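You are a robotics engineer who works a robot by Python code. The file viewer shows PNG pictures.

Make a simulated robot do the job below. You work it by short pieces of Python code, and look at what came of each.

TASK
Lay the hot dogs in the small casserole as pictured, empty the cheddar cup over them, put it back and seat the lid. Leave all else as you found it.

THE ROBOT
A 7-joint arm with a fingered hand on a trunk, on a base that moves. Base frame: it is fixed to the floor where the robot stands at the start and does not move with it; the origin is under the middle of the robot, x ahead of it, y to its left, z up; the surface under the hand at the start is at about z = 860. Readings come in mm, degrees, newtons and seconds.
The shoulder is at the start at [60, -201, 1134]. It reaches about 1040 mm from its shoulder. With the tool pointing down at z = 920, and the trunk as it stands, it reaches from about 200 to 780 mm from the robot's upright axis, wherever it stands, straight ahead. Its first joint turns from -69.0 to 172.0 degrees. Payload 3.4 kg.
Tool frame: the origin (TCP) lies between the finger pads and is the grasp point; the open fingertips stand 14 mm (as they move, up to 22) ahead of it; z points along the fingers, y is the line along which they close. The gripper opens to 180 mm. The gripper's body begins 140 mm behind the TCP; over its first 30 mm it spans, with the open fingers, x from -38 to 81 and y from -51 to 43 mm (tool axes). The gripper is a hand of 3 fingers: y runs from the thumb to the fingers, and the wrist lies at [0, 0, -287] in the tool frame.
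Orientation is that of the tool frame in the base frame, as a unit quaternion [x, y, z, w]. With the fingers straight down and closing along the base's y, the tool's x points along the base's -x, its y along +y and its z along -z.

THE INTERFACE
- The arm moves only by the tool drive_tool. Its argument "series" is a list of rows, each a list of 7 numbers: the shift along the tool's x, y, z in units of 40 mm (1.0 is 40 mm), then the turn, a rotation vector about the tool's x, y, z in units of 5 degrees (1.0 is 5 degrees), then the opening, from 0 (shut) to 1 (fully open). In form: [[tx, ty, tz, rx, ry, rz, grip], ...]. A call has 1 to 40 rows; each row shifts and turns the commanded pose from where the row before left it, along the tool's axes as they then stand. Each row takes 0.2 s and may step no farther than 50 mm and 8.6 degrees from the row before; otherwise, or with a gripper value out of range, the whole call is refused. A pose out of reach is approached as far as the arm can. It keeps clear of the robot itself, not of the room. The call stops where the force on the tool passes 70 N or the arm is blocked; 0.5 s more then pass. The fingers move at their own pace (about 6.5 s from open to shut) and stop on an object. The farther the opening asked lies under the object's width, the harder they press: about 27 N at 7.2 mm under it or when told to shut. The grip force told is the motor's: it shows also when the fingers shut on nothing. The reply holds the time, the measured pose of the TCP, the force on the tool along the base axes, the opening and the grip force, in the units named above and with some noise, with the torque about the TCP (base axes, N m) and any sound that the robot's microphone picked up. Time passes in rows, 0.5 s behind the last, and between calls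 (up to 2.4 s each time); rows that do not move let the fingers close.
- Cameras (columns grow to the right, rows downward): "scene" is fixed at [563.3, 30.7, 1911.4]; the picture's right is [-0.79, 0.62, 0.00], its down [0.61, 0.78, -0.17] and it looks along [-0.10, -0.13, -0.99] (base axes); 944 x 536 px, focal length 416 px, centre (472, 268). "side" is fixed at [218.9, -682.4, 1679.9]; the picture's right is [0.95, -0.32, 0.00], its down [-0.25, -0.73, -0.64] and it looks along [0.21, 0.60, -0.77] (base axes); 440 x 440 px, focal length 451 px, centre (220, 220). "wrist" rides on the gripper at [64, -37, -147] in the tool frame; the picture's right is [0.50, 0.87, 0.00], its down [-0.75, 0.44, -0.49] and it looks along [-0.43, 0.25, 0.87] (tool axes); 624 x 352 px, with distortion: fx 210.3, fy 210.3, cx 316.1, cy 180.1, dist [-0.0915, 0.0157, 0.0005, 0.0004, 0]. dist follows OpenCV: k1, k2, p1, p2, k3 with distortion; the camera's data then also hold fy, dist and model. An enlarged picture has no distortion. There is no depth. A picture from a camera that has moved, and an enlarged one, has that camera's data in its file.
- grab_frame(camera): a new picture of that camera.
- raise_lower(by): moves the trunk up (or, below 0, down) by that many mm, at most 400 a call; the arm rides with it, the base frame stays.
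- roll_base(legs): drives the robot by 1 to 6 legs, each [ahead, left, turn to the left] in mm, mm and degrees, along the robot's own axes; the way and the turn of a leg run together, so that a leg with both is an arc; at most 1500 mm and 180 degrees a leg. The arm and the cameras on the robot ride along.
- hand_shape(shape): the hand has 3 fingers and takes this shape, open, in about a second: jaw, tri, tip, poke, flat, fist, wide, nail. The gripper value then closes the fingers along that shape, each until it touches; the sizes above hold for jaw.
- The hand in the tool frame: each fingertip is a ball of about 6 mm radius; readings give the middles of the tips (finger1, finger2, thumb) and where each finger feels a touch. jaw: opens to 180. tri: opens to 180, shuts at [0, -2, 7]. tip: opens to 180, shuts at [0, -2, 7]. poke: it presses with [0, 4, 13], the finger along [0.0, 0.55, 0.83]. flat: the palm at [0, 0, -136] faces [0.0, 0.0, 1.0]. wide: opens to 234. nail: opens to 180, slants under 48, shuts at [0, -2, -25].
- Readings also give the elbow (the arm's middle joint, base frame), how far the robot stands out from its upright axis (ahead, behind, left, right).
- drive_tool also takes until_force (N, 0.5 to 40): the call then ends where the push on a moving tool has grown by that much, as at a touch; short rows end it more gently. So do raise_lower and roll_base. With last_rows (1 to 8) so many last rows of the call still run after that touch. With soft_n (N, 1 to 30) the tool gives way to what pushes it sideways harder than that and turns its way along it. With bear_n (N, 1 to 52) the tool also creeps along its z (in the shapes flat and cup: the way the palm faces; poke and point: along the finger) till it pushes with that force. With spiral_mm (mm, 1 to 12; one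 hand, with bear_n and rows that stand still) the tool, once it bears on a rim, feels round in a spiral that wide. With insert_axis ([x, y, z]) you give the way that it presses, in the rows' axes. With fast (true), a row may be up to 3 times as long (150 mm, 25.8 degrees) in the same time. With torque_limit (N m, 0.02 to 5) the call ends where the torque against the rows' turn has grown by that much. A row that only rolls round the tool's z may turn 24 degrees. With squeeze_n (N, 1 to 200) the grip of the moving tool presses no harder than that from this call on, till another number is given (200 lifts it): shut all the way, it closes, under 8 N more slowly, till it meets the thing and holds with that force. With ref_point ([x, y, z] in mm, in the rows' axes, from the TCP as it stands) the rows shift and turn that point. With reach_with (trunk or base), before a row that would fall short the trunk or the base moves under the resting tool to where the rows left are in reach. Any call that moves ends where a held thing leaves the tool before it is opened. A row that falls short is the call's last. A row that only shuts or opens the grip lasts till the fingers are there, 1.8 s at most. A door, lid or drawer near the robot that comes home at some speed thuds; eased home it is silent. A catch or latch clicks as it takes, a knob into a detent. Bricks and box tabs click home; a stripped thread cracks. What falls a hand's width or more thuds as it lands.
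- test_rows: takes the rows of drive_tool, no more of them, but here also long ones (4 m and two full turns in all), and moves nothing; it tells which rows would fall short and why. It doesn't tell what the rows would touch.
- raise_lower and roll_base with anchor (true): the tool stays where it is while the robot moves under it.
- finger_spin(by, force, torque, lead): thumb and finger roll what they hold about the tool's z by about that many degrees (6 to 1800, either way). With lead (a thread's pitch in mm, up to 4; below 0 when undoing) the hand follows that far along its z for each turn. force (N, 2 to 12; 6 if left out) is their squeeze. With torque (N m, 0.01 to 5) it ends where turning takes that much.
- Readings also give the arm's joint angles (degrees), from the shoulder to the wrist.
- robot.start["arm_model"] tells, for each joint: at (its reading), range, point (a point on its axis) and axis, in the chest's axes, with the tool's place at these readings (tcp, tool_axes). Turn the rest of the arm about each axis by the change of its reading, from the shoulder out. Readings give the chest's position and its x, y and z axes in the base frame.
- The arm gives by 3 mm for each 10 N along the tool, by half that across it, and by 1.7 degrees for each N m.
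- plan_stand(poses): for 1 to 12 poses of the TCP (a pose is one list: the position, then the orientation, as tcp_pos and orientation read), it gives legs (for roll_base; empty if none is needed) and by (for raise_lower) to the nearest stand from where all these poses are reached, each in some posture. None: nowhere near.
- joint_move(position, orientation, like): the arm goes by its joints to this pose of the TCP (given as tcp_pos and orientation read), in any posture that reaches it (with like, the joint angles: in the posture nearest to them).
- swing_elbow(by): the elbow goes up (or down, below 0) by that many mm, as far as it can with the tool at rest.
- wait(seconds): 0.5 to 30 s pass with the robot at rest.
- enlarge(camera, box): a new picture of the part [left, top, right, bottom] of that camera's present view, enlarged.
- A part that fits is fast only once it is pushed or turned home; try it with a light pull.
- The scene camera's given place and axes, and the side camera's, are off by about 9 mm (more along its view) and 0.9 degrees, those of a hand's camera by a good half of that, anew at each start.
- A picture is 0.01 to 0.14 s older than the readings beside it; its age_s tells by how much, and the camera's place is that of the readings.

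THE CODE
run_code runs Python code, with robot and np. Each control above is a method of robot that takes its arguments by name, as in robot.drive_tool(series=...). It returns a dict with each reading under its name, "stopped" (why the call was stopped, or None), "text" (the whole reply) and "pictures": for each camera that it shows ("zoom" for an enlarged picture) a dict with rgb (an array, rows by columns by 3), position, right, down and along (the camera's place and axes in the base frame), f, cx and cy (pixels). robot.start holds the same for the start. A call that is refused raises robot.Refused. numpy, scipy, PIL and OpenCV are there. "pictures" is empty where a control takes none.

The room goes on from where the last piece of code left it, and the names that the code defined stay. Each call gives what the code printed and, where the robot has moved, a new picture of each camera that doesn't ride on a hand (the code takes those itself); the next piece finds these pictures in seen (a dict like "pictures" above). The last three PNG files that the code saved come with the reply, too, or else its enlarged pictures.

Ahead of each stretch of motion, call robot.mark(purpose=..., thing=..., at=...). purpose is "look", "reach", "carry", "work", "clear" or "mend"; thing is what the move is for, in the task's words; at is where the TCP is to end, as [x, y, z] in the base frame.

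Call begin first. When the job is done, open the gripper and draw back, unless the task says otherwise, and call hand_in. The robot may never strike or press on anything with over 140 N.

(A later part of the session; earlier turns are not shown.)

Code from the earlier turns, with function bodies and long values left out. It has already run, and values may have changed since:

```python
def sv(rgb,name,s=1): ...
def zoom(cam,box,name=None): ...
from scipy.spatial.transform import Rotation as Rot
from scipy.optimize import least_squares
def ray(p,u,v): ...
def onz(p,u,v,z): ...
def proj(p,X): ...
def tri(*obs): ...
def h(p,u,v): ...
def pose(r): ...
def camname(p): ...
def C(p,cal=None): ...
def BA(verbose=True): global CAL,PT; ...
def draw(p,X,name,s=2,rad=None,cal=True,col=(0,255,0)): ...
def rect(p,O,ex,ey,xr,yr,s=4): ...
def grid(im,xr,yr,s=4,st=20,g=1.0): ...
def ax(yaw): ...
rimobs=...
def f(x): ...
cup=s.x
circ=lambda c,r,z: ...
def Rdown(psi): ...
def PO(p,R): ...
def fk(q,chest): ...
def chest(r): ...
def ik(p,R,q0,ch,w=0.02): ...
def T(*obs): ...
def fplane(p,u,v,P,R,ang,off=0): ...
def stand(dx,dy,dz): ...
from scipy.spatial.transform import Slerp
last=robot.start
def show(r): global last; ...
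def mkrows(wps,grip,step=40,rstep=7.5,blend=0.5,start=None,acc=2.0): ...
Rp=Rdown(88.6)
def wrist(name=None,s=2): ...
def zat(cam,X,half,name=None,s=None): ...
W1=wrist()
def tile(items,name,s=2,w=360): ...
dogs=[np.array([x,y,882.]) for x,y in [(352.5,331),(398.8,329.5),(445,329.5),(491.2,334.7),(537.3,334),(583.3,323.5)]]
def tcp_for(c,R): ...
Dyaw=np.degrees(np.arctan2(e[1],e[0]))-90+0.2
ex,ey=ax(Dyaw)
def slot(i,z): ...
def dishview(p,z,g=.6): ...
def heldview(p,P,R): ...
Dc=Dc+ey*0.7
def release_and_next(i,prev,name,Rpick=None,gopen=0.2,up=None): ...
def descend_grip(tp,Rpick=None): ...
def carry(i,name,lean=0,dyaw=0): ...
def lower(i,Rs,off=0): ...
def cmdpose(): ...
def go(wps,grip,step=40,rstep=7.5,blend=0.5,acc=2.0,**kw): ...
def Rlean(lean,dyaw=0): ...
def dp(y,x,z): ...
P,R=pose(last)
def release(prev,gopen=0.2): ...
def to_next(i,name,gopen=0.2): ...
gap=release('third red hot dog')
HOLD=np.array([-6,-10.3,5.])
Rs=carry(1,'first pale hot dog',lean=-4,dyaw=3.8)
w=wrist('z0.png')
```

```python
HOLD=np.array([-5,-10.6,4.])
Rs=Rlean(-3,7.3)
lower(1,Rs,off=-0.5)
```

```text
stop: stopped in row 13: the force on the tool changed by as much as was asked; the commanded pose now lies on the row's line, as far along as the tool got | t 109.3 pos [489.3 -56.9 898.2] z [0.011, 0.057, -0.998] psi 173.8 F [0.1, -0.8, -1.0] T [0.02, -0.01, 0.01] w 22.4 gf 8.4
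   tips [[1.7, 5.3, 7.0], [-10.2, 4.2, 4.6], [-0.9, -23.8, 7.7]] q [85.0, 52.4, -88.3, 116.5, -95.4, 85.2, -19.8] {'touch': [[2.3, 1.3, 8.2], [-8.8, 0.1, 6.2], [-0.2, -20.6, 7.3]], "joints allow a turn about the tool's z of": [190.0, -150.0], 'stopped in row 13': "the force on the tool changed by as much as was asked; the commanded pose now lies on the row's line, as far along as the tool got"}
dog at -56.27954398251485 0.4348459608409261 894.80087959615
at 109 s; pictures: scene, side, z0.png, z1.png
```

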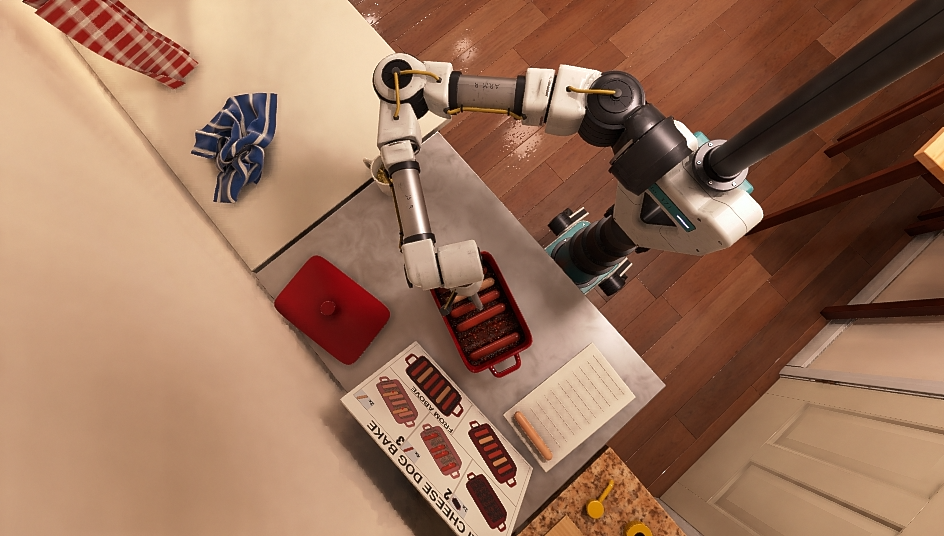

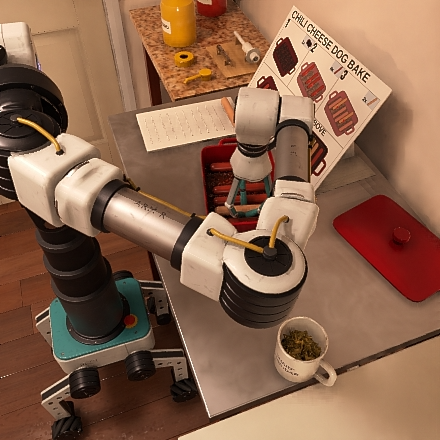

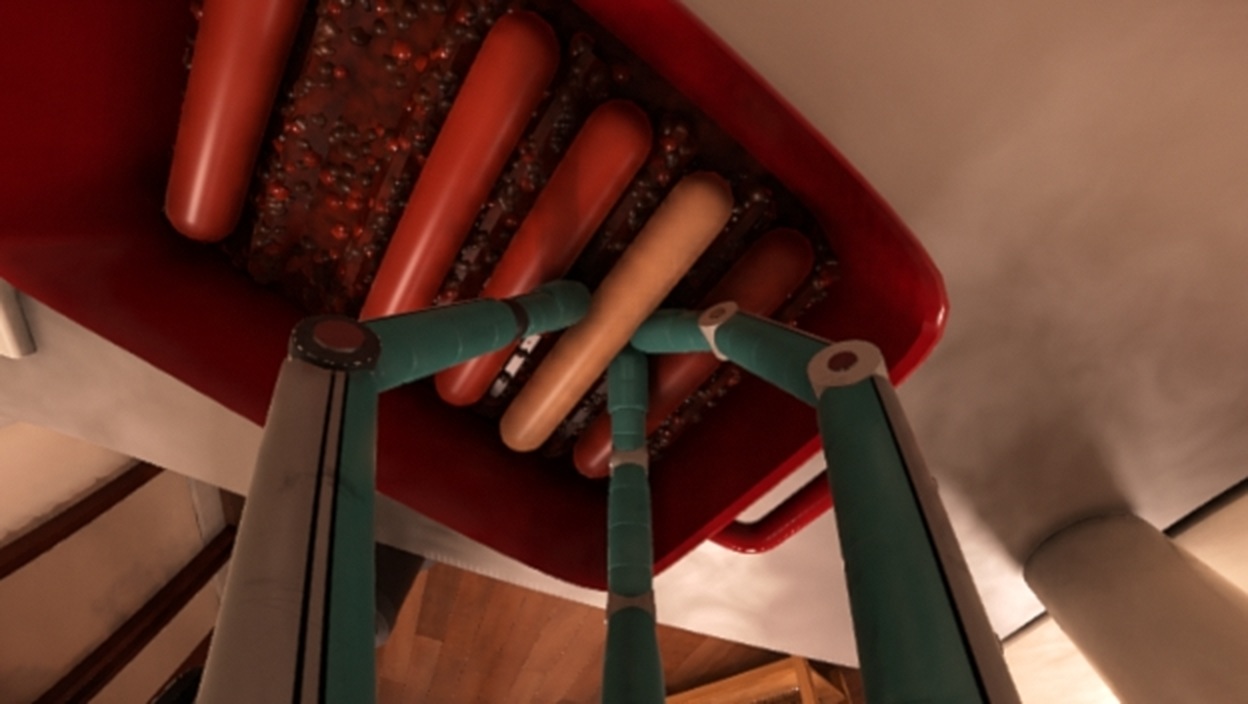

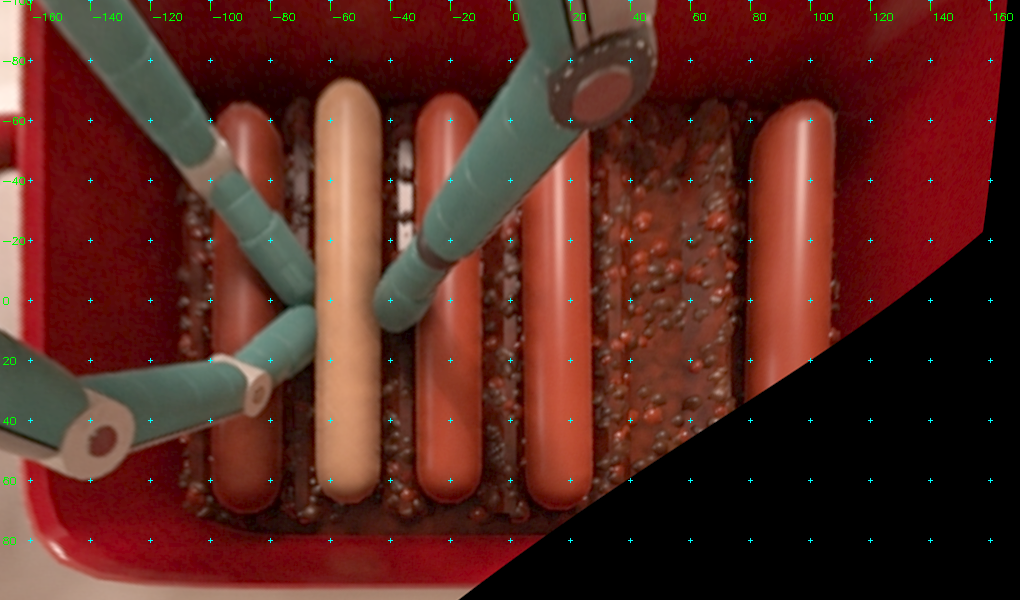

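```python
gap=release('first pale hot dog',0.195);print('gap',gap)
w=wrist('z0.png');sv(dishview(w,890),'z1.png');sv(heldview(w,*pose(last)),'z2.png')
```

```text
stop: None | t 111.5 pos [488.3 -56.5 897.7] z [0.009, 0.058, -0.998] psi 173.7 F [-0.1, 2.2, 2.7] T [-0.06, 0.01, -0.04] w 36.0 gf 0.0
   tips [[21.7, 11.7, 6.5], [-20.2, 10.9, 7.4], [0.1, -25.0, 7.3]] q [85.0, 52.4, -88.2, 116.4, -95.3, 85.2, -19.9] {'mean force': [0.37, 0.47, 1.24], 'touch': [[20.4, 14.0, 14.4], [-26.6, 17.8, 7.6], None], "joints allow a turn about the tool's z of": [190.0, -150.0]}
gap 35.9
at 111 s; pictures: scene, side, z0.png, z1.png, z2.png
```

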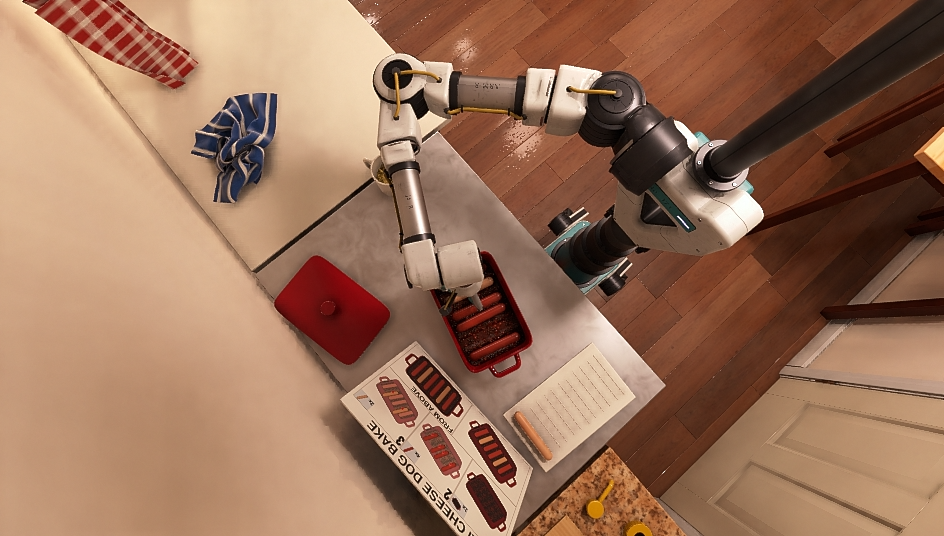

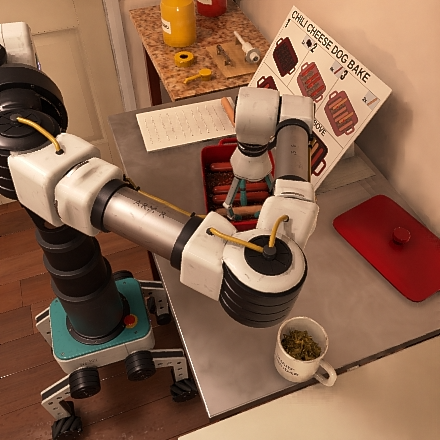

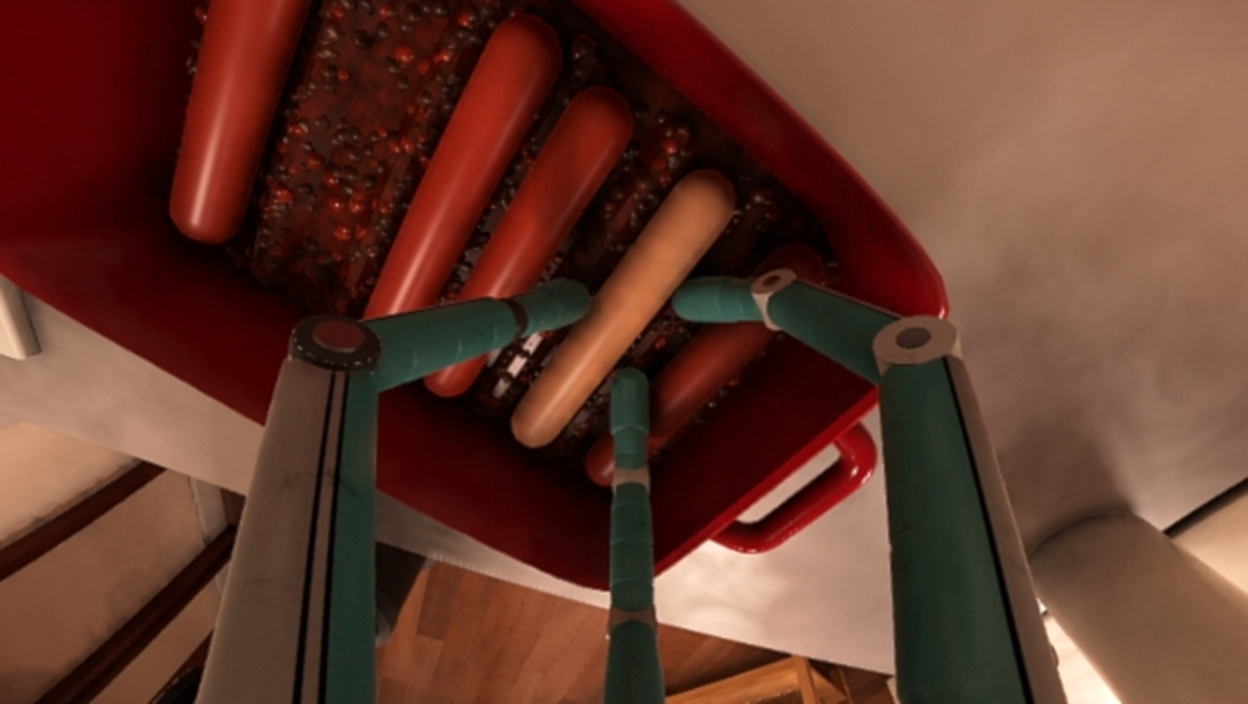

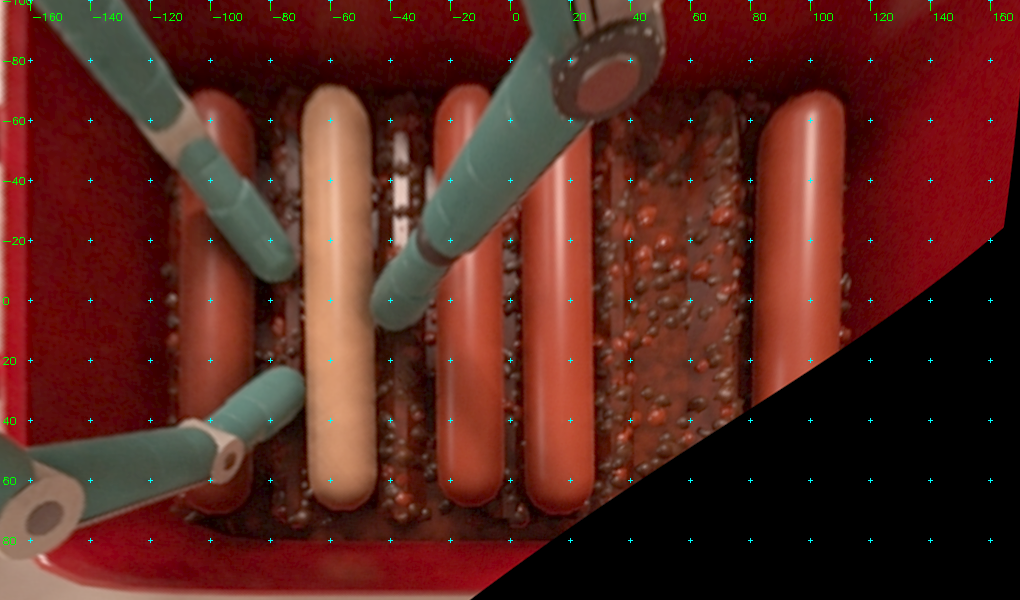

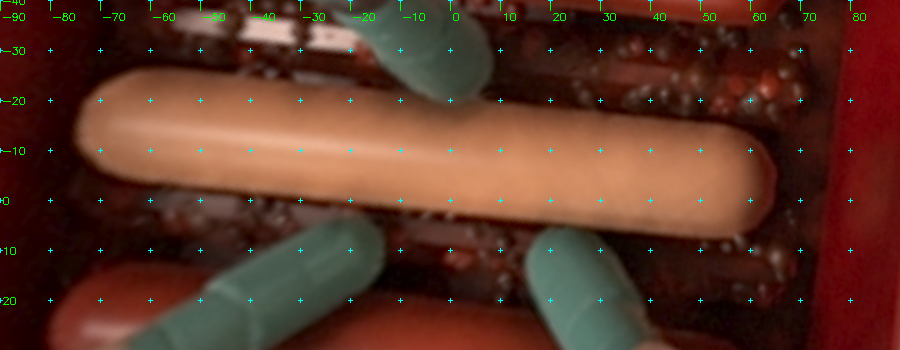

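```python
HOLD=np.array([0,-8.8,7.]);dogs[5][0]+=0.5
tp=to_next(5,'second pale hot dog',gopen=0.195)
w=descend_grip(tp)
Sd=zat('side',Dc,60,'z0.png')
```

```text
recentre -1.950000000000001
stop: None | t 116.7 pos [576.6 325.7 913.1] z [-0.003, 0.003, -1.0] psi 88.5 F [0.7, -0.6, 0.6] T [0.01, -0.02, -0.01] w 41.5 gf 0.1
   tips [[24.1, 14.1, 6.9], [-23.5, 14.7, 6.8], [-0.1, -27.3, 7.3]] q [89.2, -10.3, -90.3, 57.8, -92.9, 88.5, 69.4] {"joints allow a turn about the tool's z of": [100.0, -240.0]}
stop: None | t 118.4 pos [576.  324.3 888.1] z [-0.003, 0.003, -1.0] psi 88.5 F [-1.0, 0.5, 0.5] T [0.01, -0.01, 0.01] w 41.5 gf 0.1
   tips [[24.1, 14.1, 6.9], [-23.5, 14.7, 6.8], [-0.1, -27.3, 7.3]] q [87.3, -10.2, -91.5, 57.6, -93.9, 86.7, 69.3] {"joints allow a turn about the tool's z of": [100.0, -240.0]}
stop: None | t 120.0 pos [576.5 324.4 888. ] z [-0.003, 0.003, -1.0] psi 88.5 F [0.1, -0.2, 0.6] T [0.02, 0.0, 0.03] w 26.0 gf 7.6
   tips [[12.7, 8.9, 6.4], [-13.0, 9.3, 5.8], [0.0, -20.5, 7.0]] q [87.3, -10.3, -91.5, 57.5, -94.0, 86.7, 69.2] {'mean force': [-0.15, -0.04, -0.17], 'touch': [[13.6, 5.6, 5.9], [-11.6, 4.7, 7.0], [0.2, -15.9, 6.5]], "joints allow a turn about the tool's z of": [100.0, -240.0]}
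at 120 s; pictures: scene, side, z2.png, z0.png
```

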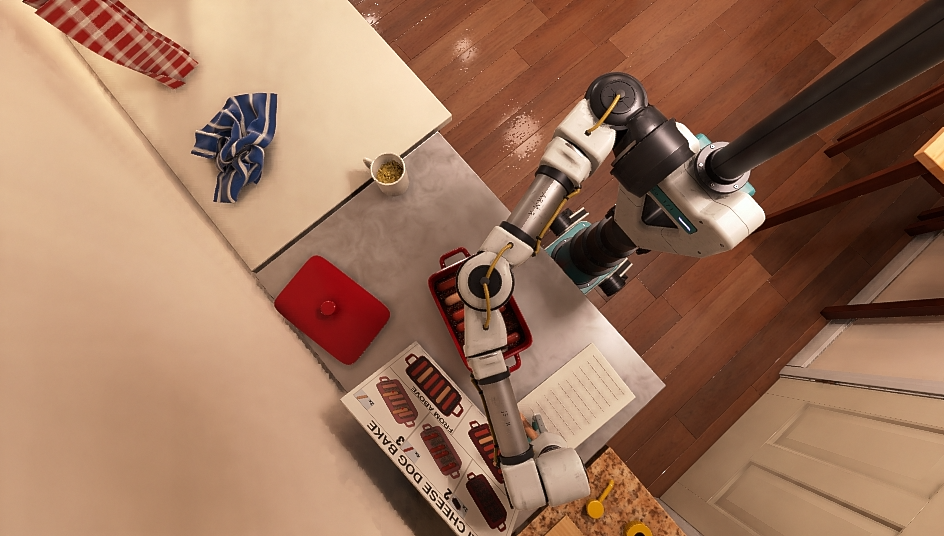

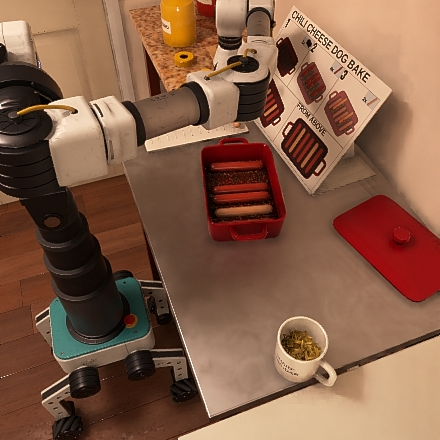

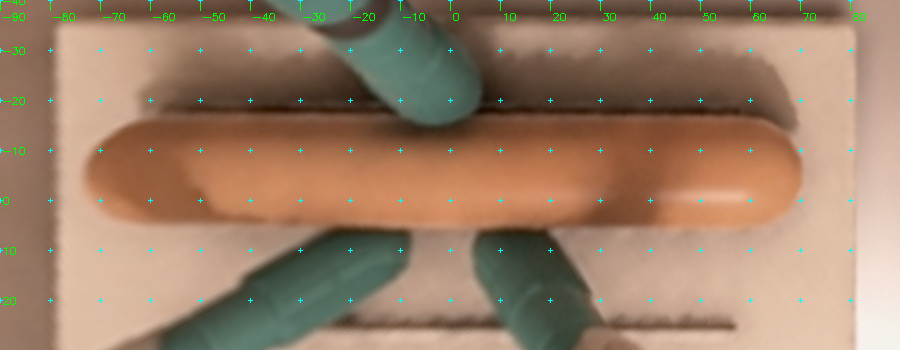

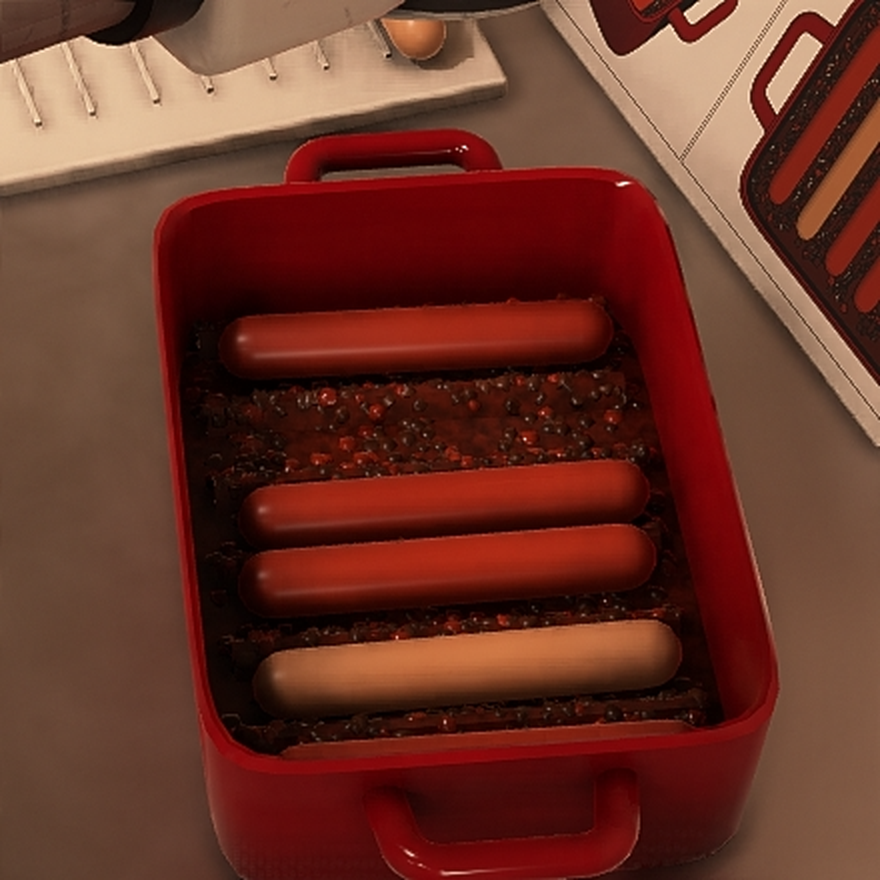

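```python
HOLD=np.array([0.3,-5.8,6.5])
Rs=carry(4,'second pale hot dog',lean=-4,dyaw=0)
lower(4,Rs,off=0)
```

```text
stop: None | t 124.6 pos [508.7  59.  952.2] z [0.016, 0.067, -0.998] psi 167.1 F [0.3, 0.3, 0.3] T [0.02, 0.0, -0.02] w 28.6 gf 7.9
   tips [[12.4, 8.0, 6.1], [-12.9, 7.8, 6.3], [0.7, -20.7, 6.3]] q [90.0, 34.4, -86.2, 108.5, -91.0, 89.1, -3.1] {'touch': [[13.3, 3.0, 4.5], [-13.3, 3.2, 6.7], [0.0, -16.7, 6.1]], "joints allow a turn about the tool's z of": [170.0, -160.0]}
stop: stopped in row 13: the force on the tool changed by as much as was asked; the commanded pose now lies on the row's line, as far along as the tool got | t 128.2 pos [508.7  55.6 897.2] z [0.016, 0.069, -0.998] psi 167.1 F [-0.5, 0.9, 0.7] T [0.01, 0.02, -0.02] w 29.2 gf 8.1
   tips [[13.6, 8.1, 4.8], [-13.4, 7.3, 5.4], [0.1, -20.5, 6.8]] q [85.4, 34.7, -88.7, 108.1, -96.2, 85.3, -3.7] {'touch': [[12.7, 4.0, 5.6], [-13.1, 5.1, 7.1], [0.3, -17.9, 5.5]], "joints allow a turn about the tool's z of": [180.0, -160.0], 'stopped in row 13': "the force on the tool changed by as much as was asked; the commanded pose now lies on the row's line, as far along as the tool got"}
dog at 53.795700257063544 0.2908966169450865 891.1245894818541
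at 128 s; pictures: scene, side, z0.png, z1.png
```

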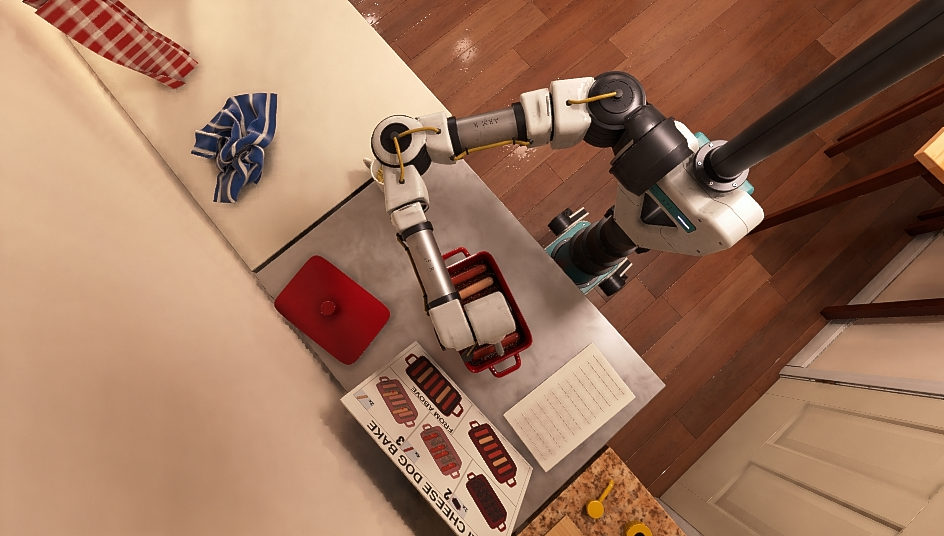

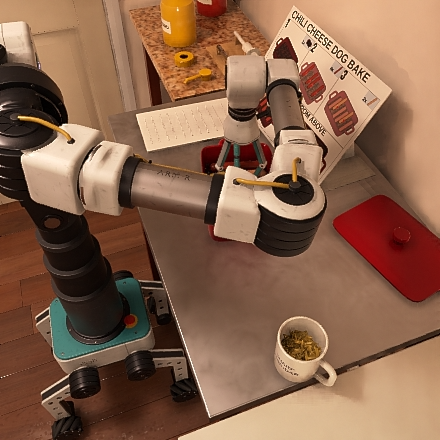

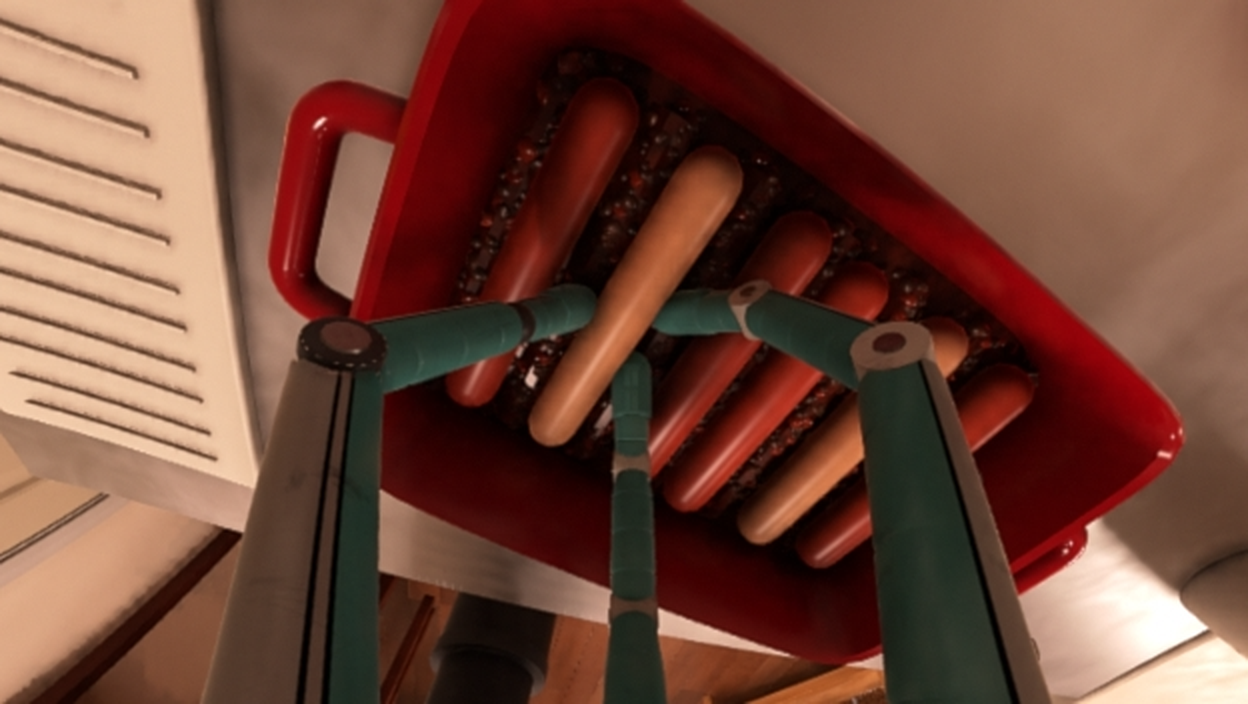

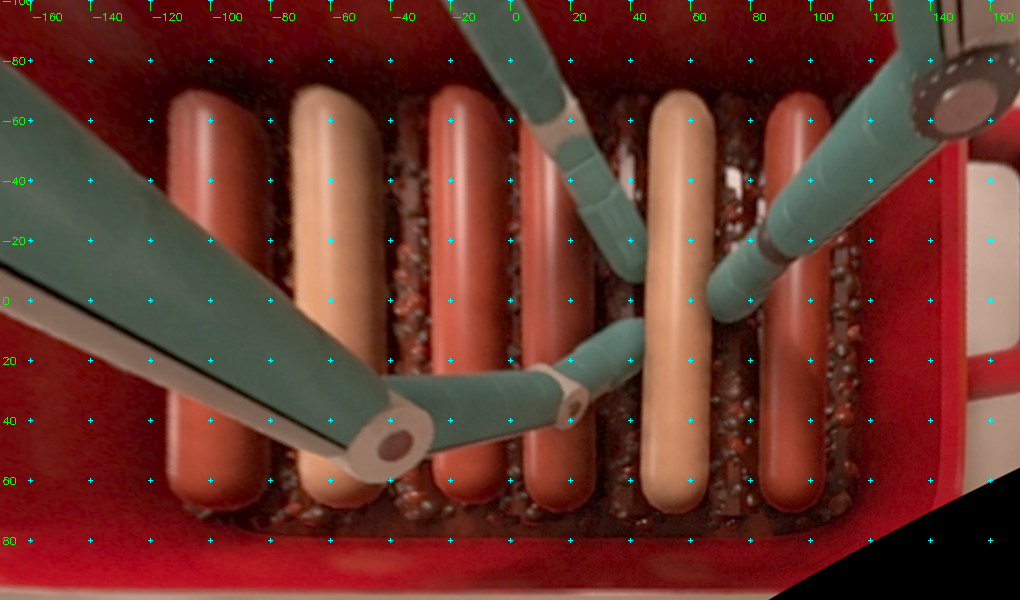

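```python
gap=release('second pale hot dog',0.2);print('gap',gap)
w=wrist();sv(dishview(w,890),'z0.png')
Zcup2=zat('scene',cup[:3]-[0,0,30],40);Scup2=zat('side',cup[:3]-[0,0,40],45)
rimobs2=rimobs+[h(W1,*a) for a in [(343,40),(350,80),(380,120),(425,135),(462,115),(481,70),(468,15)]]
def f(x): return [np.linalg.norm(onz(C(o[0]),o[1],o[2],x[2])[:2]-x[:2])-x[3] for o in rimobs2]
s=least_squares(f,[420,-390,950,42]);print(s.x,s.fun);cup=s.x
X=np.vstack([circ(cup,cup[3],cup[2]),circ(cup,cup[3],863)])
draw(Zcup2,X,'z1.png',s=1.5);draw(Scup2,X,'z2.png')
```

```text
stop: None | t 129.6 pos [508.3  55.4 896.6] z [0.016, 0.069, -0.998] psi 167.1 F [-0.3, -1.0, 2.5] T [-0.06, 0.04, 0.04] w 35.0 gf 0.1
   tips [[16.2, 10.3, 5.3], [-15.6, 9.3, 5.6], [-0.6, -22.6, 6.0]] q [85.4, 34.9, -88.7, 108.4, -96.2, 85.3, -3.7] {'mean force': [0.37, 0.64, 0.94], 'touch': [None, [-13.0, 10.4, 12.2], [-0.7, -18.2, 7.4]], "joints allow a turn about the tool's z of": [180.0, -160.0]}
gap 31.900000000000002
[ 456.4 -405.2  956.8   43.3] [-0.3 -0.2 -0.9 -0.8 -0.8 -0.7 -0.3 -0.8  0.2  0.5  0.3  0.1  0.4  0.3 -0.3 -0.6 -1.2 -1.1 -0.8  1.2  0.5  0.6  1.8  1.7  0.8 -0.6 -1.7  0.5  0.9  0.8  0.4
 -1.2  0.   1. ]
at 130 s; pictures: scene, side, z0.png, z1.png, z2.png
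```

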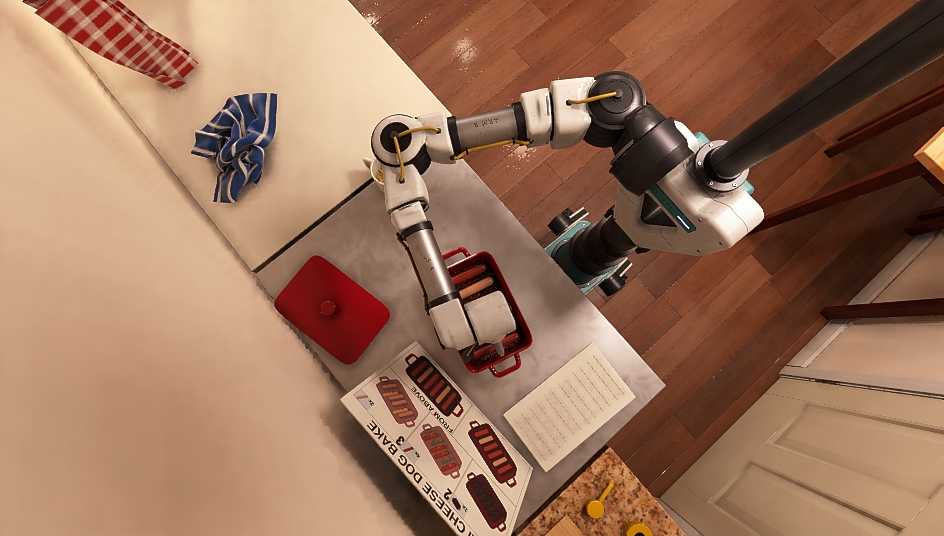

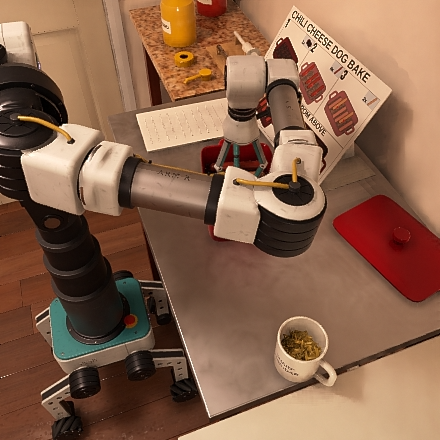

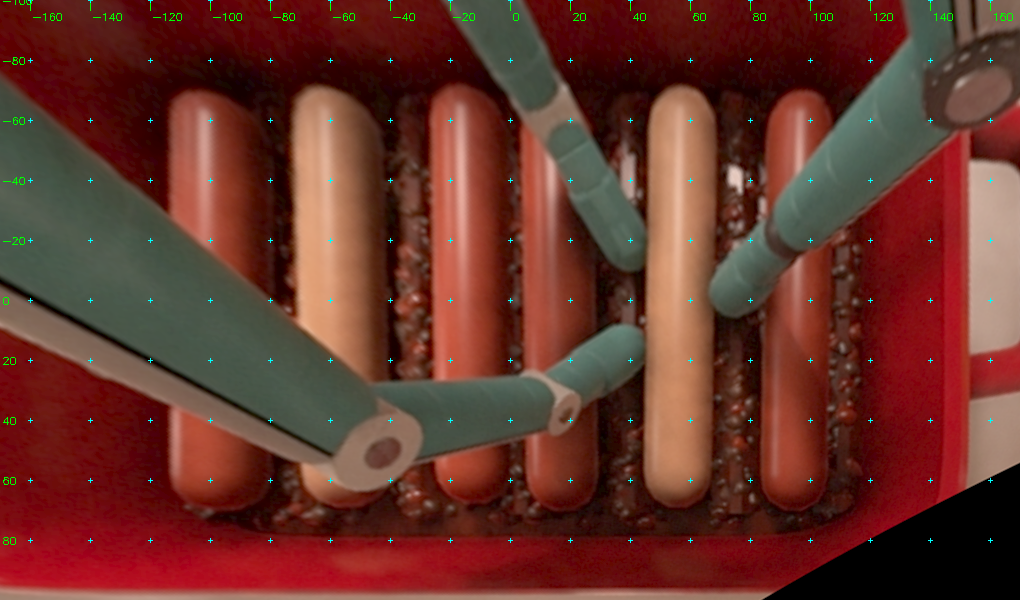

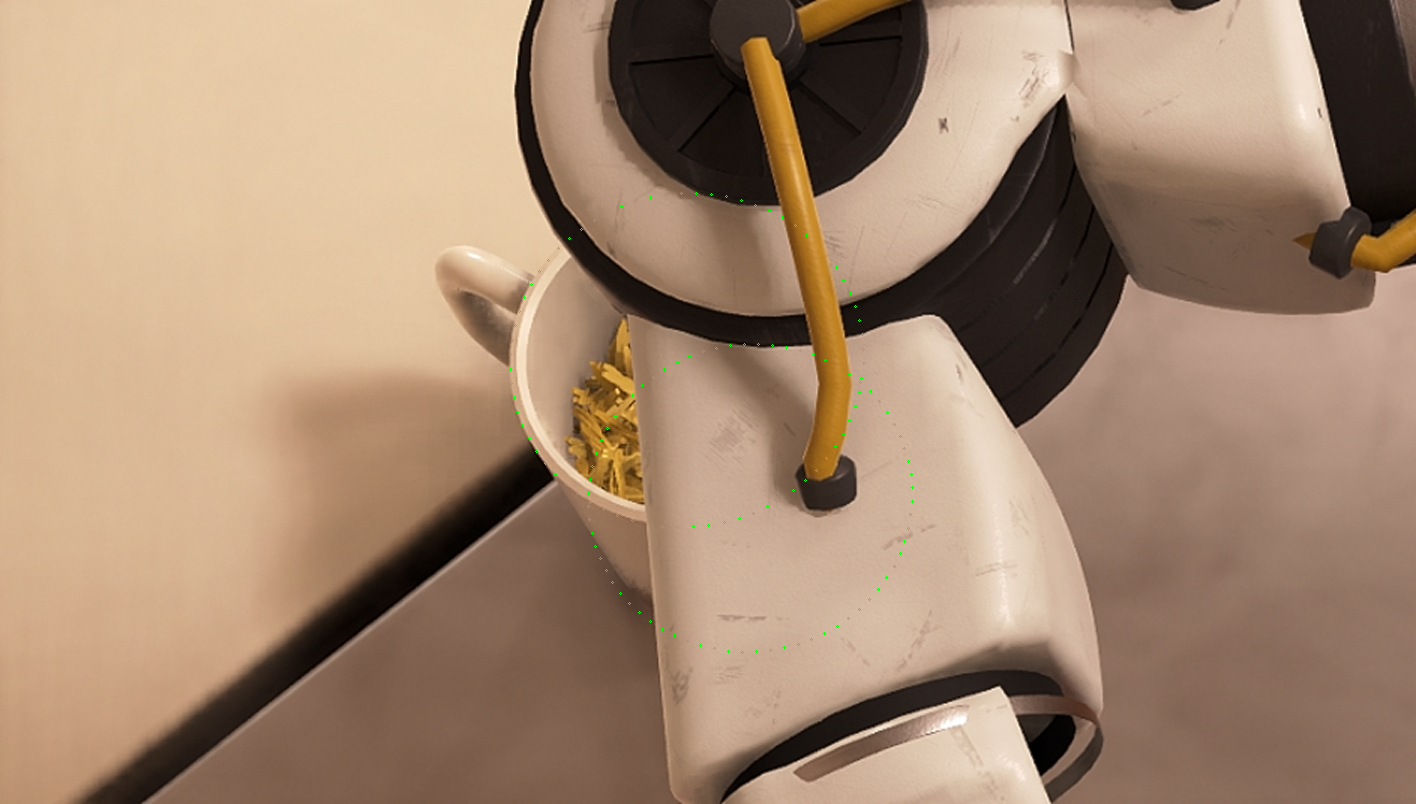

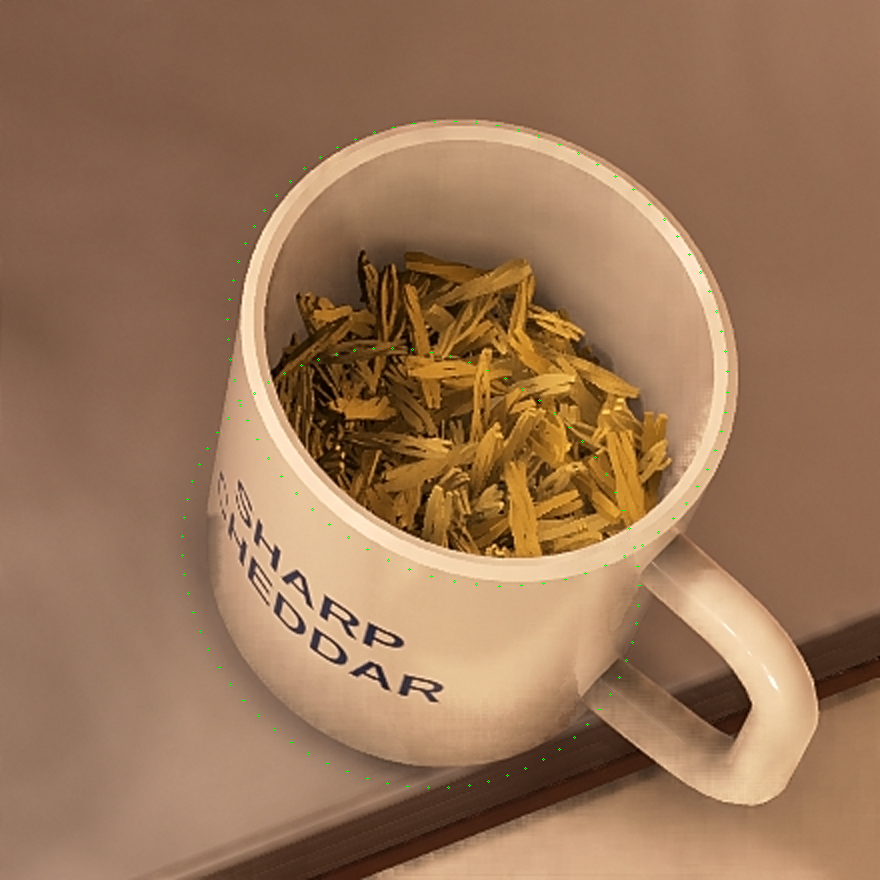

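```python
UP=np.array([0,0,1.])
cupc=np.array([456.8,-405.2,927.]);RIMH=29.5;RC=42.8
CG=np.array([0,-27.5,7.])   # cup axis point at grip height, tool frame
def Rcup(fdeg,alpha):
    f=np.array([np.cos(np.radians(fdeg)),np.sin(np.radians(fdeg)),0]);a=np.radians(alpha)
    z=np.sin(a)*f-np.cos(a)*UP;x=np.cos(a)*f+np.sin(a)*UP
    return Rot.from_matrix(np.stack([x,np.cross(z,x),z],1))
AL=45
def lip_tool(al=AL):
    R=Rcup(0,al);return CG+R.inv().apply([RC,0,RIMH])
def pourpose(fdeg,th,lip):
    R=Rcup(fdeg,AL-th);return np.array(lip)-R.apply(lip_tool()),R
def longrows(wps,start,g=0.8):
    pp,rr=start;rows=[]
    for p,r in wps:
        rows.append([*map(float,rr.inv().apply(np.array(p)-pp)/40),*map(float,np.degrees((rr.inv()*r).as_rotvec())/5),g]);pp,rr=np.array(p),r
    return rows
st=cmdpose()[:2];FP=Dyaw-90
for fd in (-103,-85,-66,-45):
    Rg=Rcup(fd,AL);tg=cupc-Rg.apply(CG)
    wps=[(st[0]+[0,0,120],st[1]),(tg+[0,0,70]-Rg.apply([0,0,40]),Rg),(tg,Rg),(tg+[0,0,110],Rg)]+[pourpose(FP,th,dp(y,0,z)) for th,y,z in [(35,30,1020),(70,50,970),(100,20,955),(135,-50,975),(145,-50,990)]]
    t=robot.test_rows(series=longrows(wps,st));print(fd,t['text'])
    q=np.array(last['joint angles'])
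    for p,r_ in wps:
        q,e_=ik(p,r_,q,chest(last));print('   ',q,round(e_,1),fk(q,chest(last))[2][3])
```

```text
-103 every row is in reach
fingertips at the last pose, as now bent (base frame): [[446.0, -48.0, 1023.0], [446.0, -53.0, 1053.0], [477.0, -57.0, 1039.0]]
    [ 94.7  34.9 -82.2 107.4 -85.2  94.   -4. ] 0.0 [ 433.4 -308.2 1251.4]
    [ 129.    61.5 -131.   116.9 -100.8  115.    58.5] 0.0 [ 277.  -440.2 1339.5]
    [ 119.5   62.9 -135.8  115.3 -109.3  105.5   61.7] 0.0 [ 284.  -446.2 1302.4]
    [ 135.8   65.  -136.2  117.2 -102.6  115.    53.6] 0.0 [ 248.6 -452.9 1343. ]
    [ 116.7   17.6 -108.1   99.   -68.5   86.9   88.3] 0.0 [ 447.  -201.2 1379.5]
    [ 107.7   44.7 -103.4  118.5  -79.1   57.7   84.2] 0.0 [ 387.1 -362.2 1305. ]
    [  85.9   74.5 -100.6  126.8  -62.6   30.8   41.3] 0.0 [ 231.8 -476.1 1213.3]
    [  70.1   89.4 -113.8  125.4   13.5   45.8  -54.8] 0.0 [ 125.6 -498.1 1209.8]
    [  67.1   86.5 -115.3  122.8   21.9   55.8  -64.4] 0.0 [ 141.3 -496.  1199.6]
-85 every row is in reach
fingertips at the last pose, as now bent (base frame): [[446.0, -48.0, 1023.0], [446.0, -53.0, 1053.0], [477.0, -57.0, 1039.0]]
    [ 94.7  34.9 -82.2 107.4 -85.2  94.   -4. ] 0.0 [ 433.4 -308.2 1251.4]
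    [ 132.8   70.8 -129.7  130.3 -111.6  115.    44.7] 0.0 [ 227.4 -468.8 1315.8]
    [ 122.5   71.8 -136.1  127.4 -123.   104.9   48.5] 0.0 [ 233.5 -472.4 1285. ]
    [ 140.4   75.1 -134.7  129.  -114.2  115.    37.5] 0.0 [ 197.5 -479.6 1309.1]
    [ 116.3   17.7 -107.6   99.   -68.9   87.3   88.5] 0.0 [ 447.9 -201.9 1376.9]
    [ 107.2   44.8 -102.7  118.5  -79.4   58.2   84.3] 0.0 [ 387.4 -362.6 1302.4]
    [  85.3   74.5 -100.   126.8  -62.7   30.9   41.4] 0.0 [ 231.6 -476.1 1212.3]
    [  69.5   89.4 -113.2  125.4   13.5   45.8  -54.8] 0.0 [ 125.6 -498.1 1209.7]
    [  66.5   86.5 -114.7  122.8   21.8   55.8  -64.3] 0.0 [ 141.1 -496.  1199.4]
-66 every row is in reach
fingertips at the last pose, as now bent (base frame): [[446.0, -48.0, 1023.0], [446.0, -53.0, 1053.0], [477.0, -57.0, 1039.0]]
    [ 94.7  34.9 -82.2 107.4 -85.2  94.   -4. ] 0.0 [ 433.4 -308.2 1251.4]
    [  94.5   89.3  -82.8  142.4 -125.1  114.5   17.8] 0.0 [ 136.4 -497.9 1239.7]
    [  84.4   89.9  -92.8  138.1 -139.1  101.7   23. ] 0.0 [ 132.1 -498.3 1228.2]
    [  95.2   92.3  -81.3  139.  -125.6  111.6   11.4] 0.0 [ 115.5 -499.3 1240. ]
    [ 90.8  17.8 -76.6  98.2 -89.1 112.8  93.5] 0.0 [ 476.3 -201.8 1230.2]
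    [ 74.7  41.5 -63.7 118.3 -93.4  83.7  86.1] 0.0 [ 397.1 -347.7 1154.2]
    [ 46.4  70.5 -54.2 125.8 -74.3  43.9  50. ] 0.0 [ 219.3 -468.1 1137.4]
    [ 26.6  89.3 -70.  125.3  12.8  45.8 -54.2] 0.0 [ 124.  -498.  1207.2]
    [ 24.3  86.1 -71.  122.2  18.7  54.9 -61.2] 0.0 [ 130.5 -495.6 1186. ]
-45 would fall short: row 2, 3, 4, 5, 6 (row 2: joint 4 at its end (1 is at the shoulder); short by 137.0 mm and 16.0 degrees; another posture of the arm reaches the last pose; with reach_with the robot looks for a place from which the rows are in reach)
fingertips at the last pose, as now bent (base frame): [[446.0, -48.0, 1023.0], [446.0, -53.0, 1053.0], [477.0, -57.0, 1039.0]]
    [ 94.7  34.9 -82.2 107.4 -85.2  94.   -4. ] 0.0 [ 433.4 -308.2 1251.4]
    [  36.1  121.1  -37.1  144.  -119.8   67.5    5.4] 11.0 [  20.3 -452.5 1400.1]
    [  29.2  108.5  -47.6  142.1 -143.5   70.3   16.1] 0.0 [  74.3 -485.7 1333. ]
    [  37.2  120.8  -37.7  141.9 -121.2   66.8    3.6] 0.0 [  18.2 -453.7 1396.6]
    [-66.  147.   76.8 109.8 -72.7  81.4  86.7] 59.1 [ 418.7 -297.1 1352.1]
    [-66.  136.5  69.  118.6 -75.8  52.7  82.8] 0.0 [ 382.9 -357.  1333.6]
    [-66.  108.5  45.6 128.5 -48.5  21.7  28.5] 0.0 [ 242.  -471.2 1266.4]
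    [-66.   91.   21.9 125.6  14.6  46.  -55.8] 0.0 [ 128.2 -498.1 1213.6]
    [-66.   97.4  14.8 123.8  28.2  58.2 -70.6] 0.0 [ 165.1 -494.1 1226.8]
at 130 s; pictures: scene, side
```

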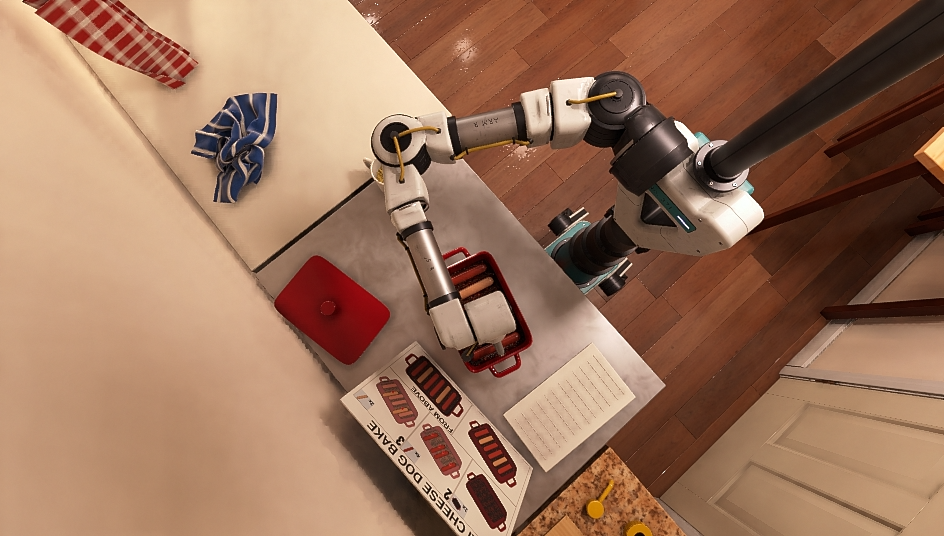

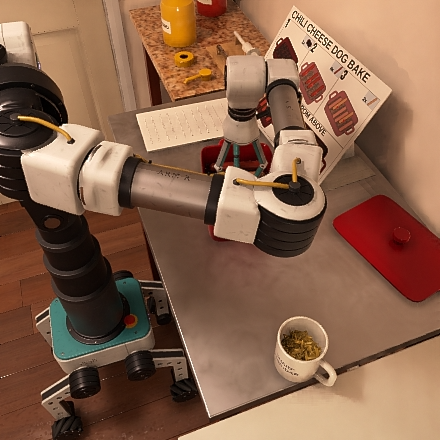

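```python
gap=release('second pale hot dog',0.222);print('gap',gap)
Rg=Rcup(FP,AL);tg=cupc-Rg.apply(CG);print(tg)
if gap>34.5:
    P,R=pose(last)
    robot.mark(purpose='reach',thing='cheddar cup',at=tg.tolist())
    pre=tg+[0,0,35]-Rg.apply([0,0,35])
    Rmid=Slerp([0,1],Rot.concatenate([R,Rg]))(0.85)
    wps=[(P+[0,0,20],R,9),(P+[0,0,120]-ey*10,R,28),(pre+[20,70,40],Rmid),(pre,Rg,22)]
    gf=lambda s:.222 if s<.17 else .84
    rows=mkrows(wps,gf,step=30,rstep=6,start=cmdpose()[:2]);t=robot.test_rows(series=rows);print(len(rows),t['text'])
    if 'every row is in reach' in t['text']:
        show(robot.drive_tool(series=rows))
        w=wrist();X=np.vstack([circ(cupc,RC,956.5),circ(cupc,RC-2,863)]);draw(w,X,'z0.png');W6=w
        Zx=zat('scene',Dc,75);sv(dishview(Zx,889),'z1.png')
```

```text
stop: None | t 130.3 pos [508.3  55.5 896.8] z [0.016, 0.067, -0.998] psi 167.1 F [0.3, -0.4, 2.5] T [0.02, 0.04, 0.01] w 37.1 gf 0.1
   tips [[17.3, 11.4, 6.2], [-18.2, 9.7, 5.9], [-0.3, -25.2, 7.2]] q [85.5, 34.8, -88.7, 108.3, -96.1, 85.4, -3.7] {'mean force': [0.65, 0.13, 1.93], 'touch': [None, [-16.2, 13.0, 13.1], None], "joints allow a turn about the tool's z of": [180.0, -160.0]}
gap 34.9
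[ 431.1 -394.1  931.9]
26 every row is in reach
fingertips at the last pose, as now bent (base frame): [[422.0, -384.0, 999.0], [429.0, -360.0, 975.0], [460.0, -381.0, 987.0]]
stop: None | t 136.3 pos [ 435.3 -369.2  990.4] z [-0.168, -0.683, -0.711] psi 77.0 F [0.0, 0.4, -0.2] T [0.0, -0.03, 0.03] w 151.7 gf 0.1
   tips [[71.0, 41.1, 8.4], [-69.4, 40.9, 6.3], [-1.0, -82.5, 7.9]] q [122.0, 61.5, -128.5, 117.3, -103.3, 113.7, 62.0] {"joints allow a turn about the tool's z of": [110.0, -230.0]}
at 136 s; pictures: scene, side, z0.png, z1.png
```

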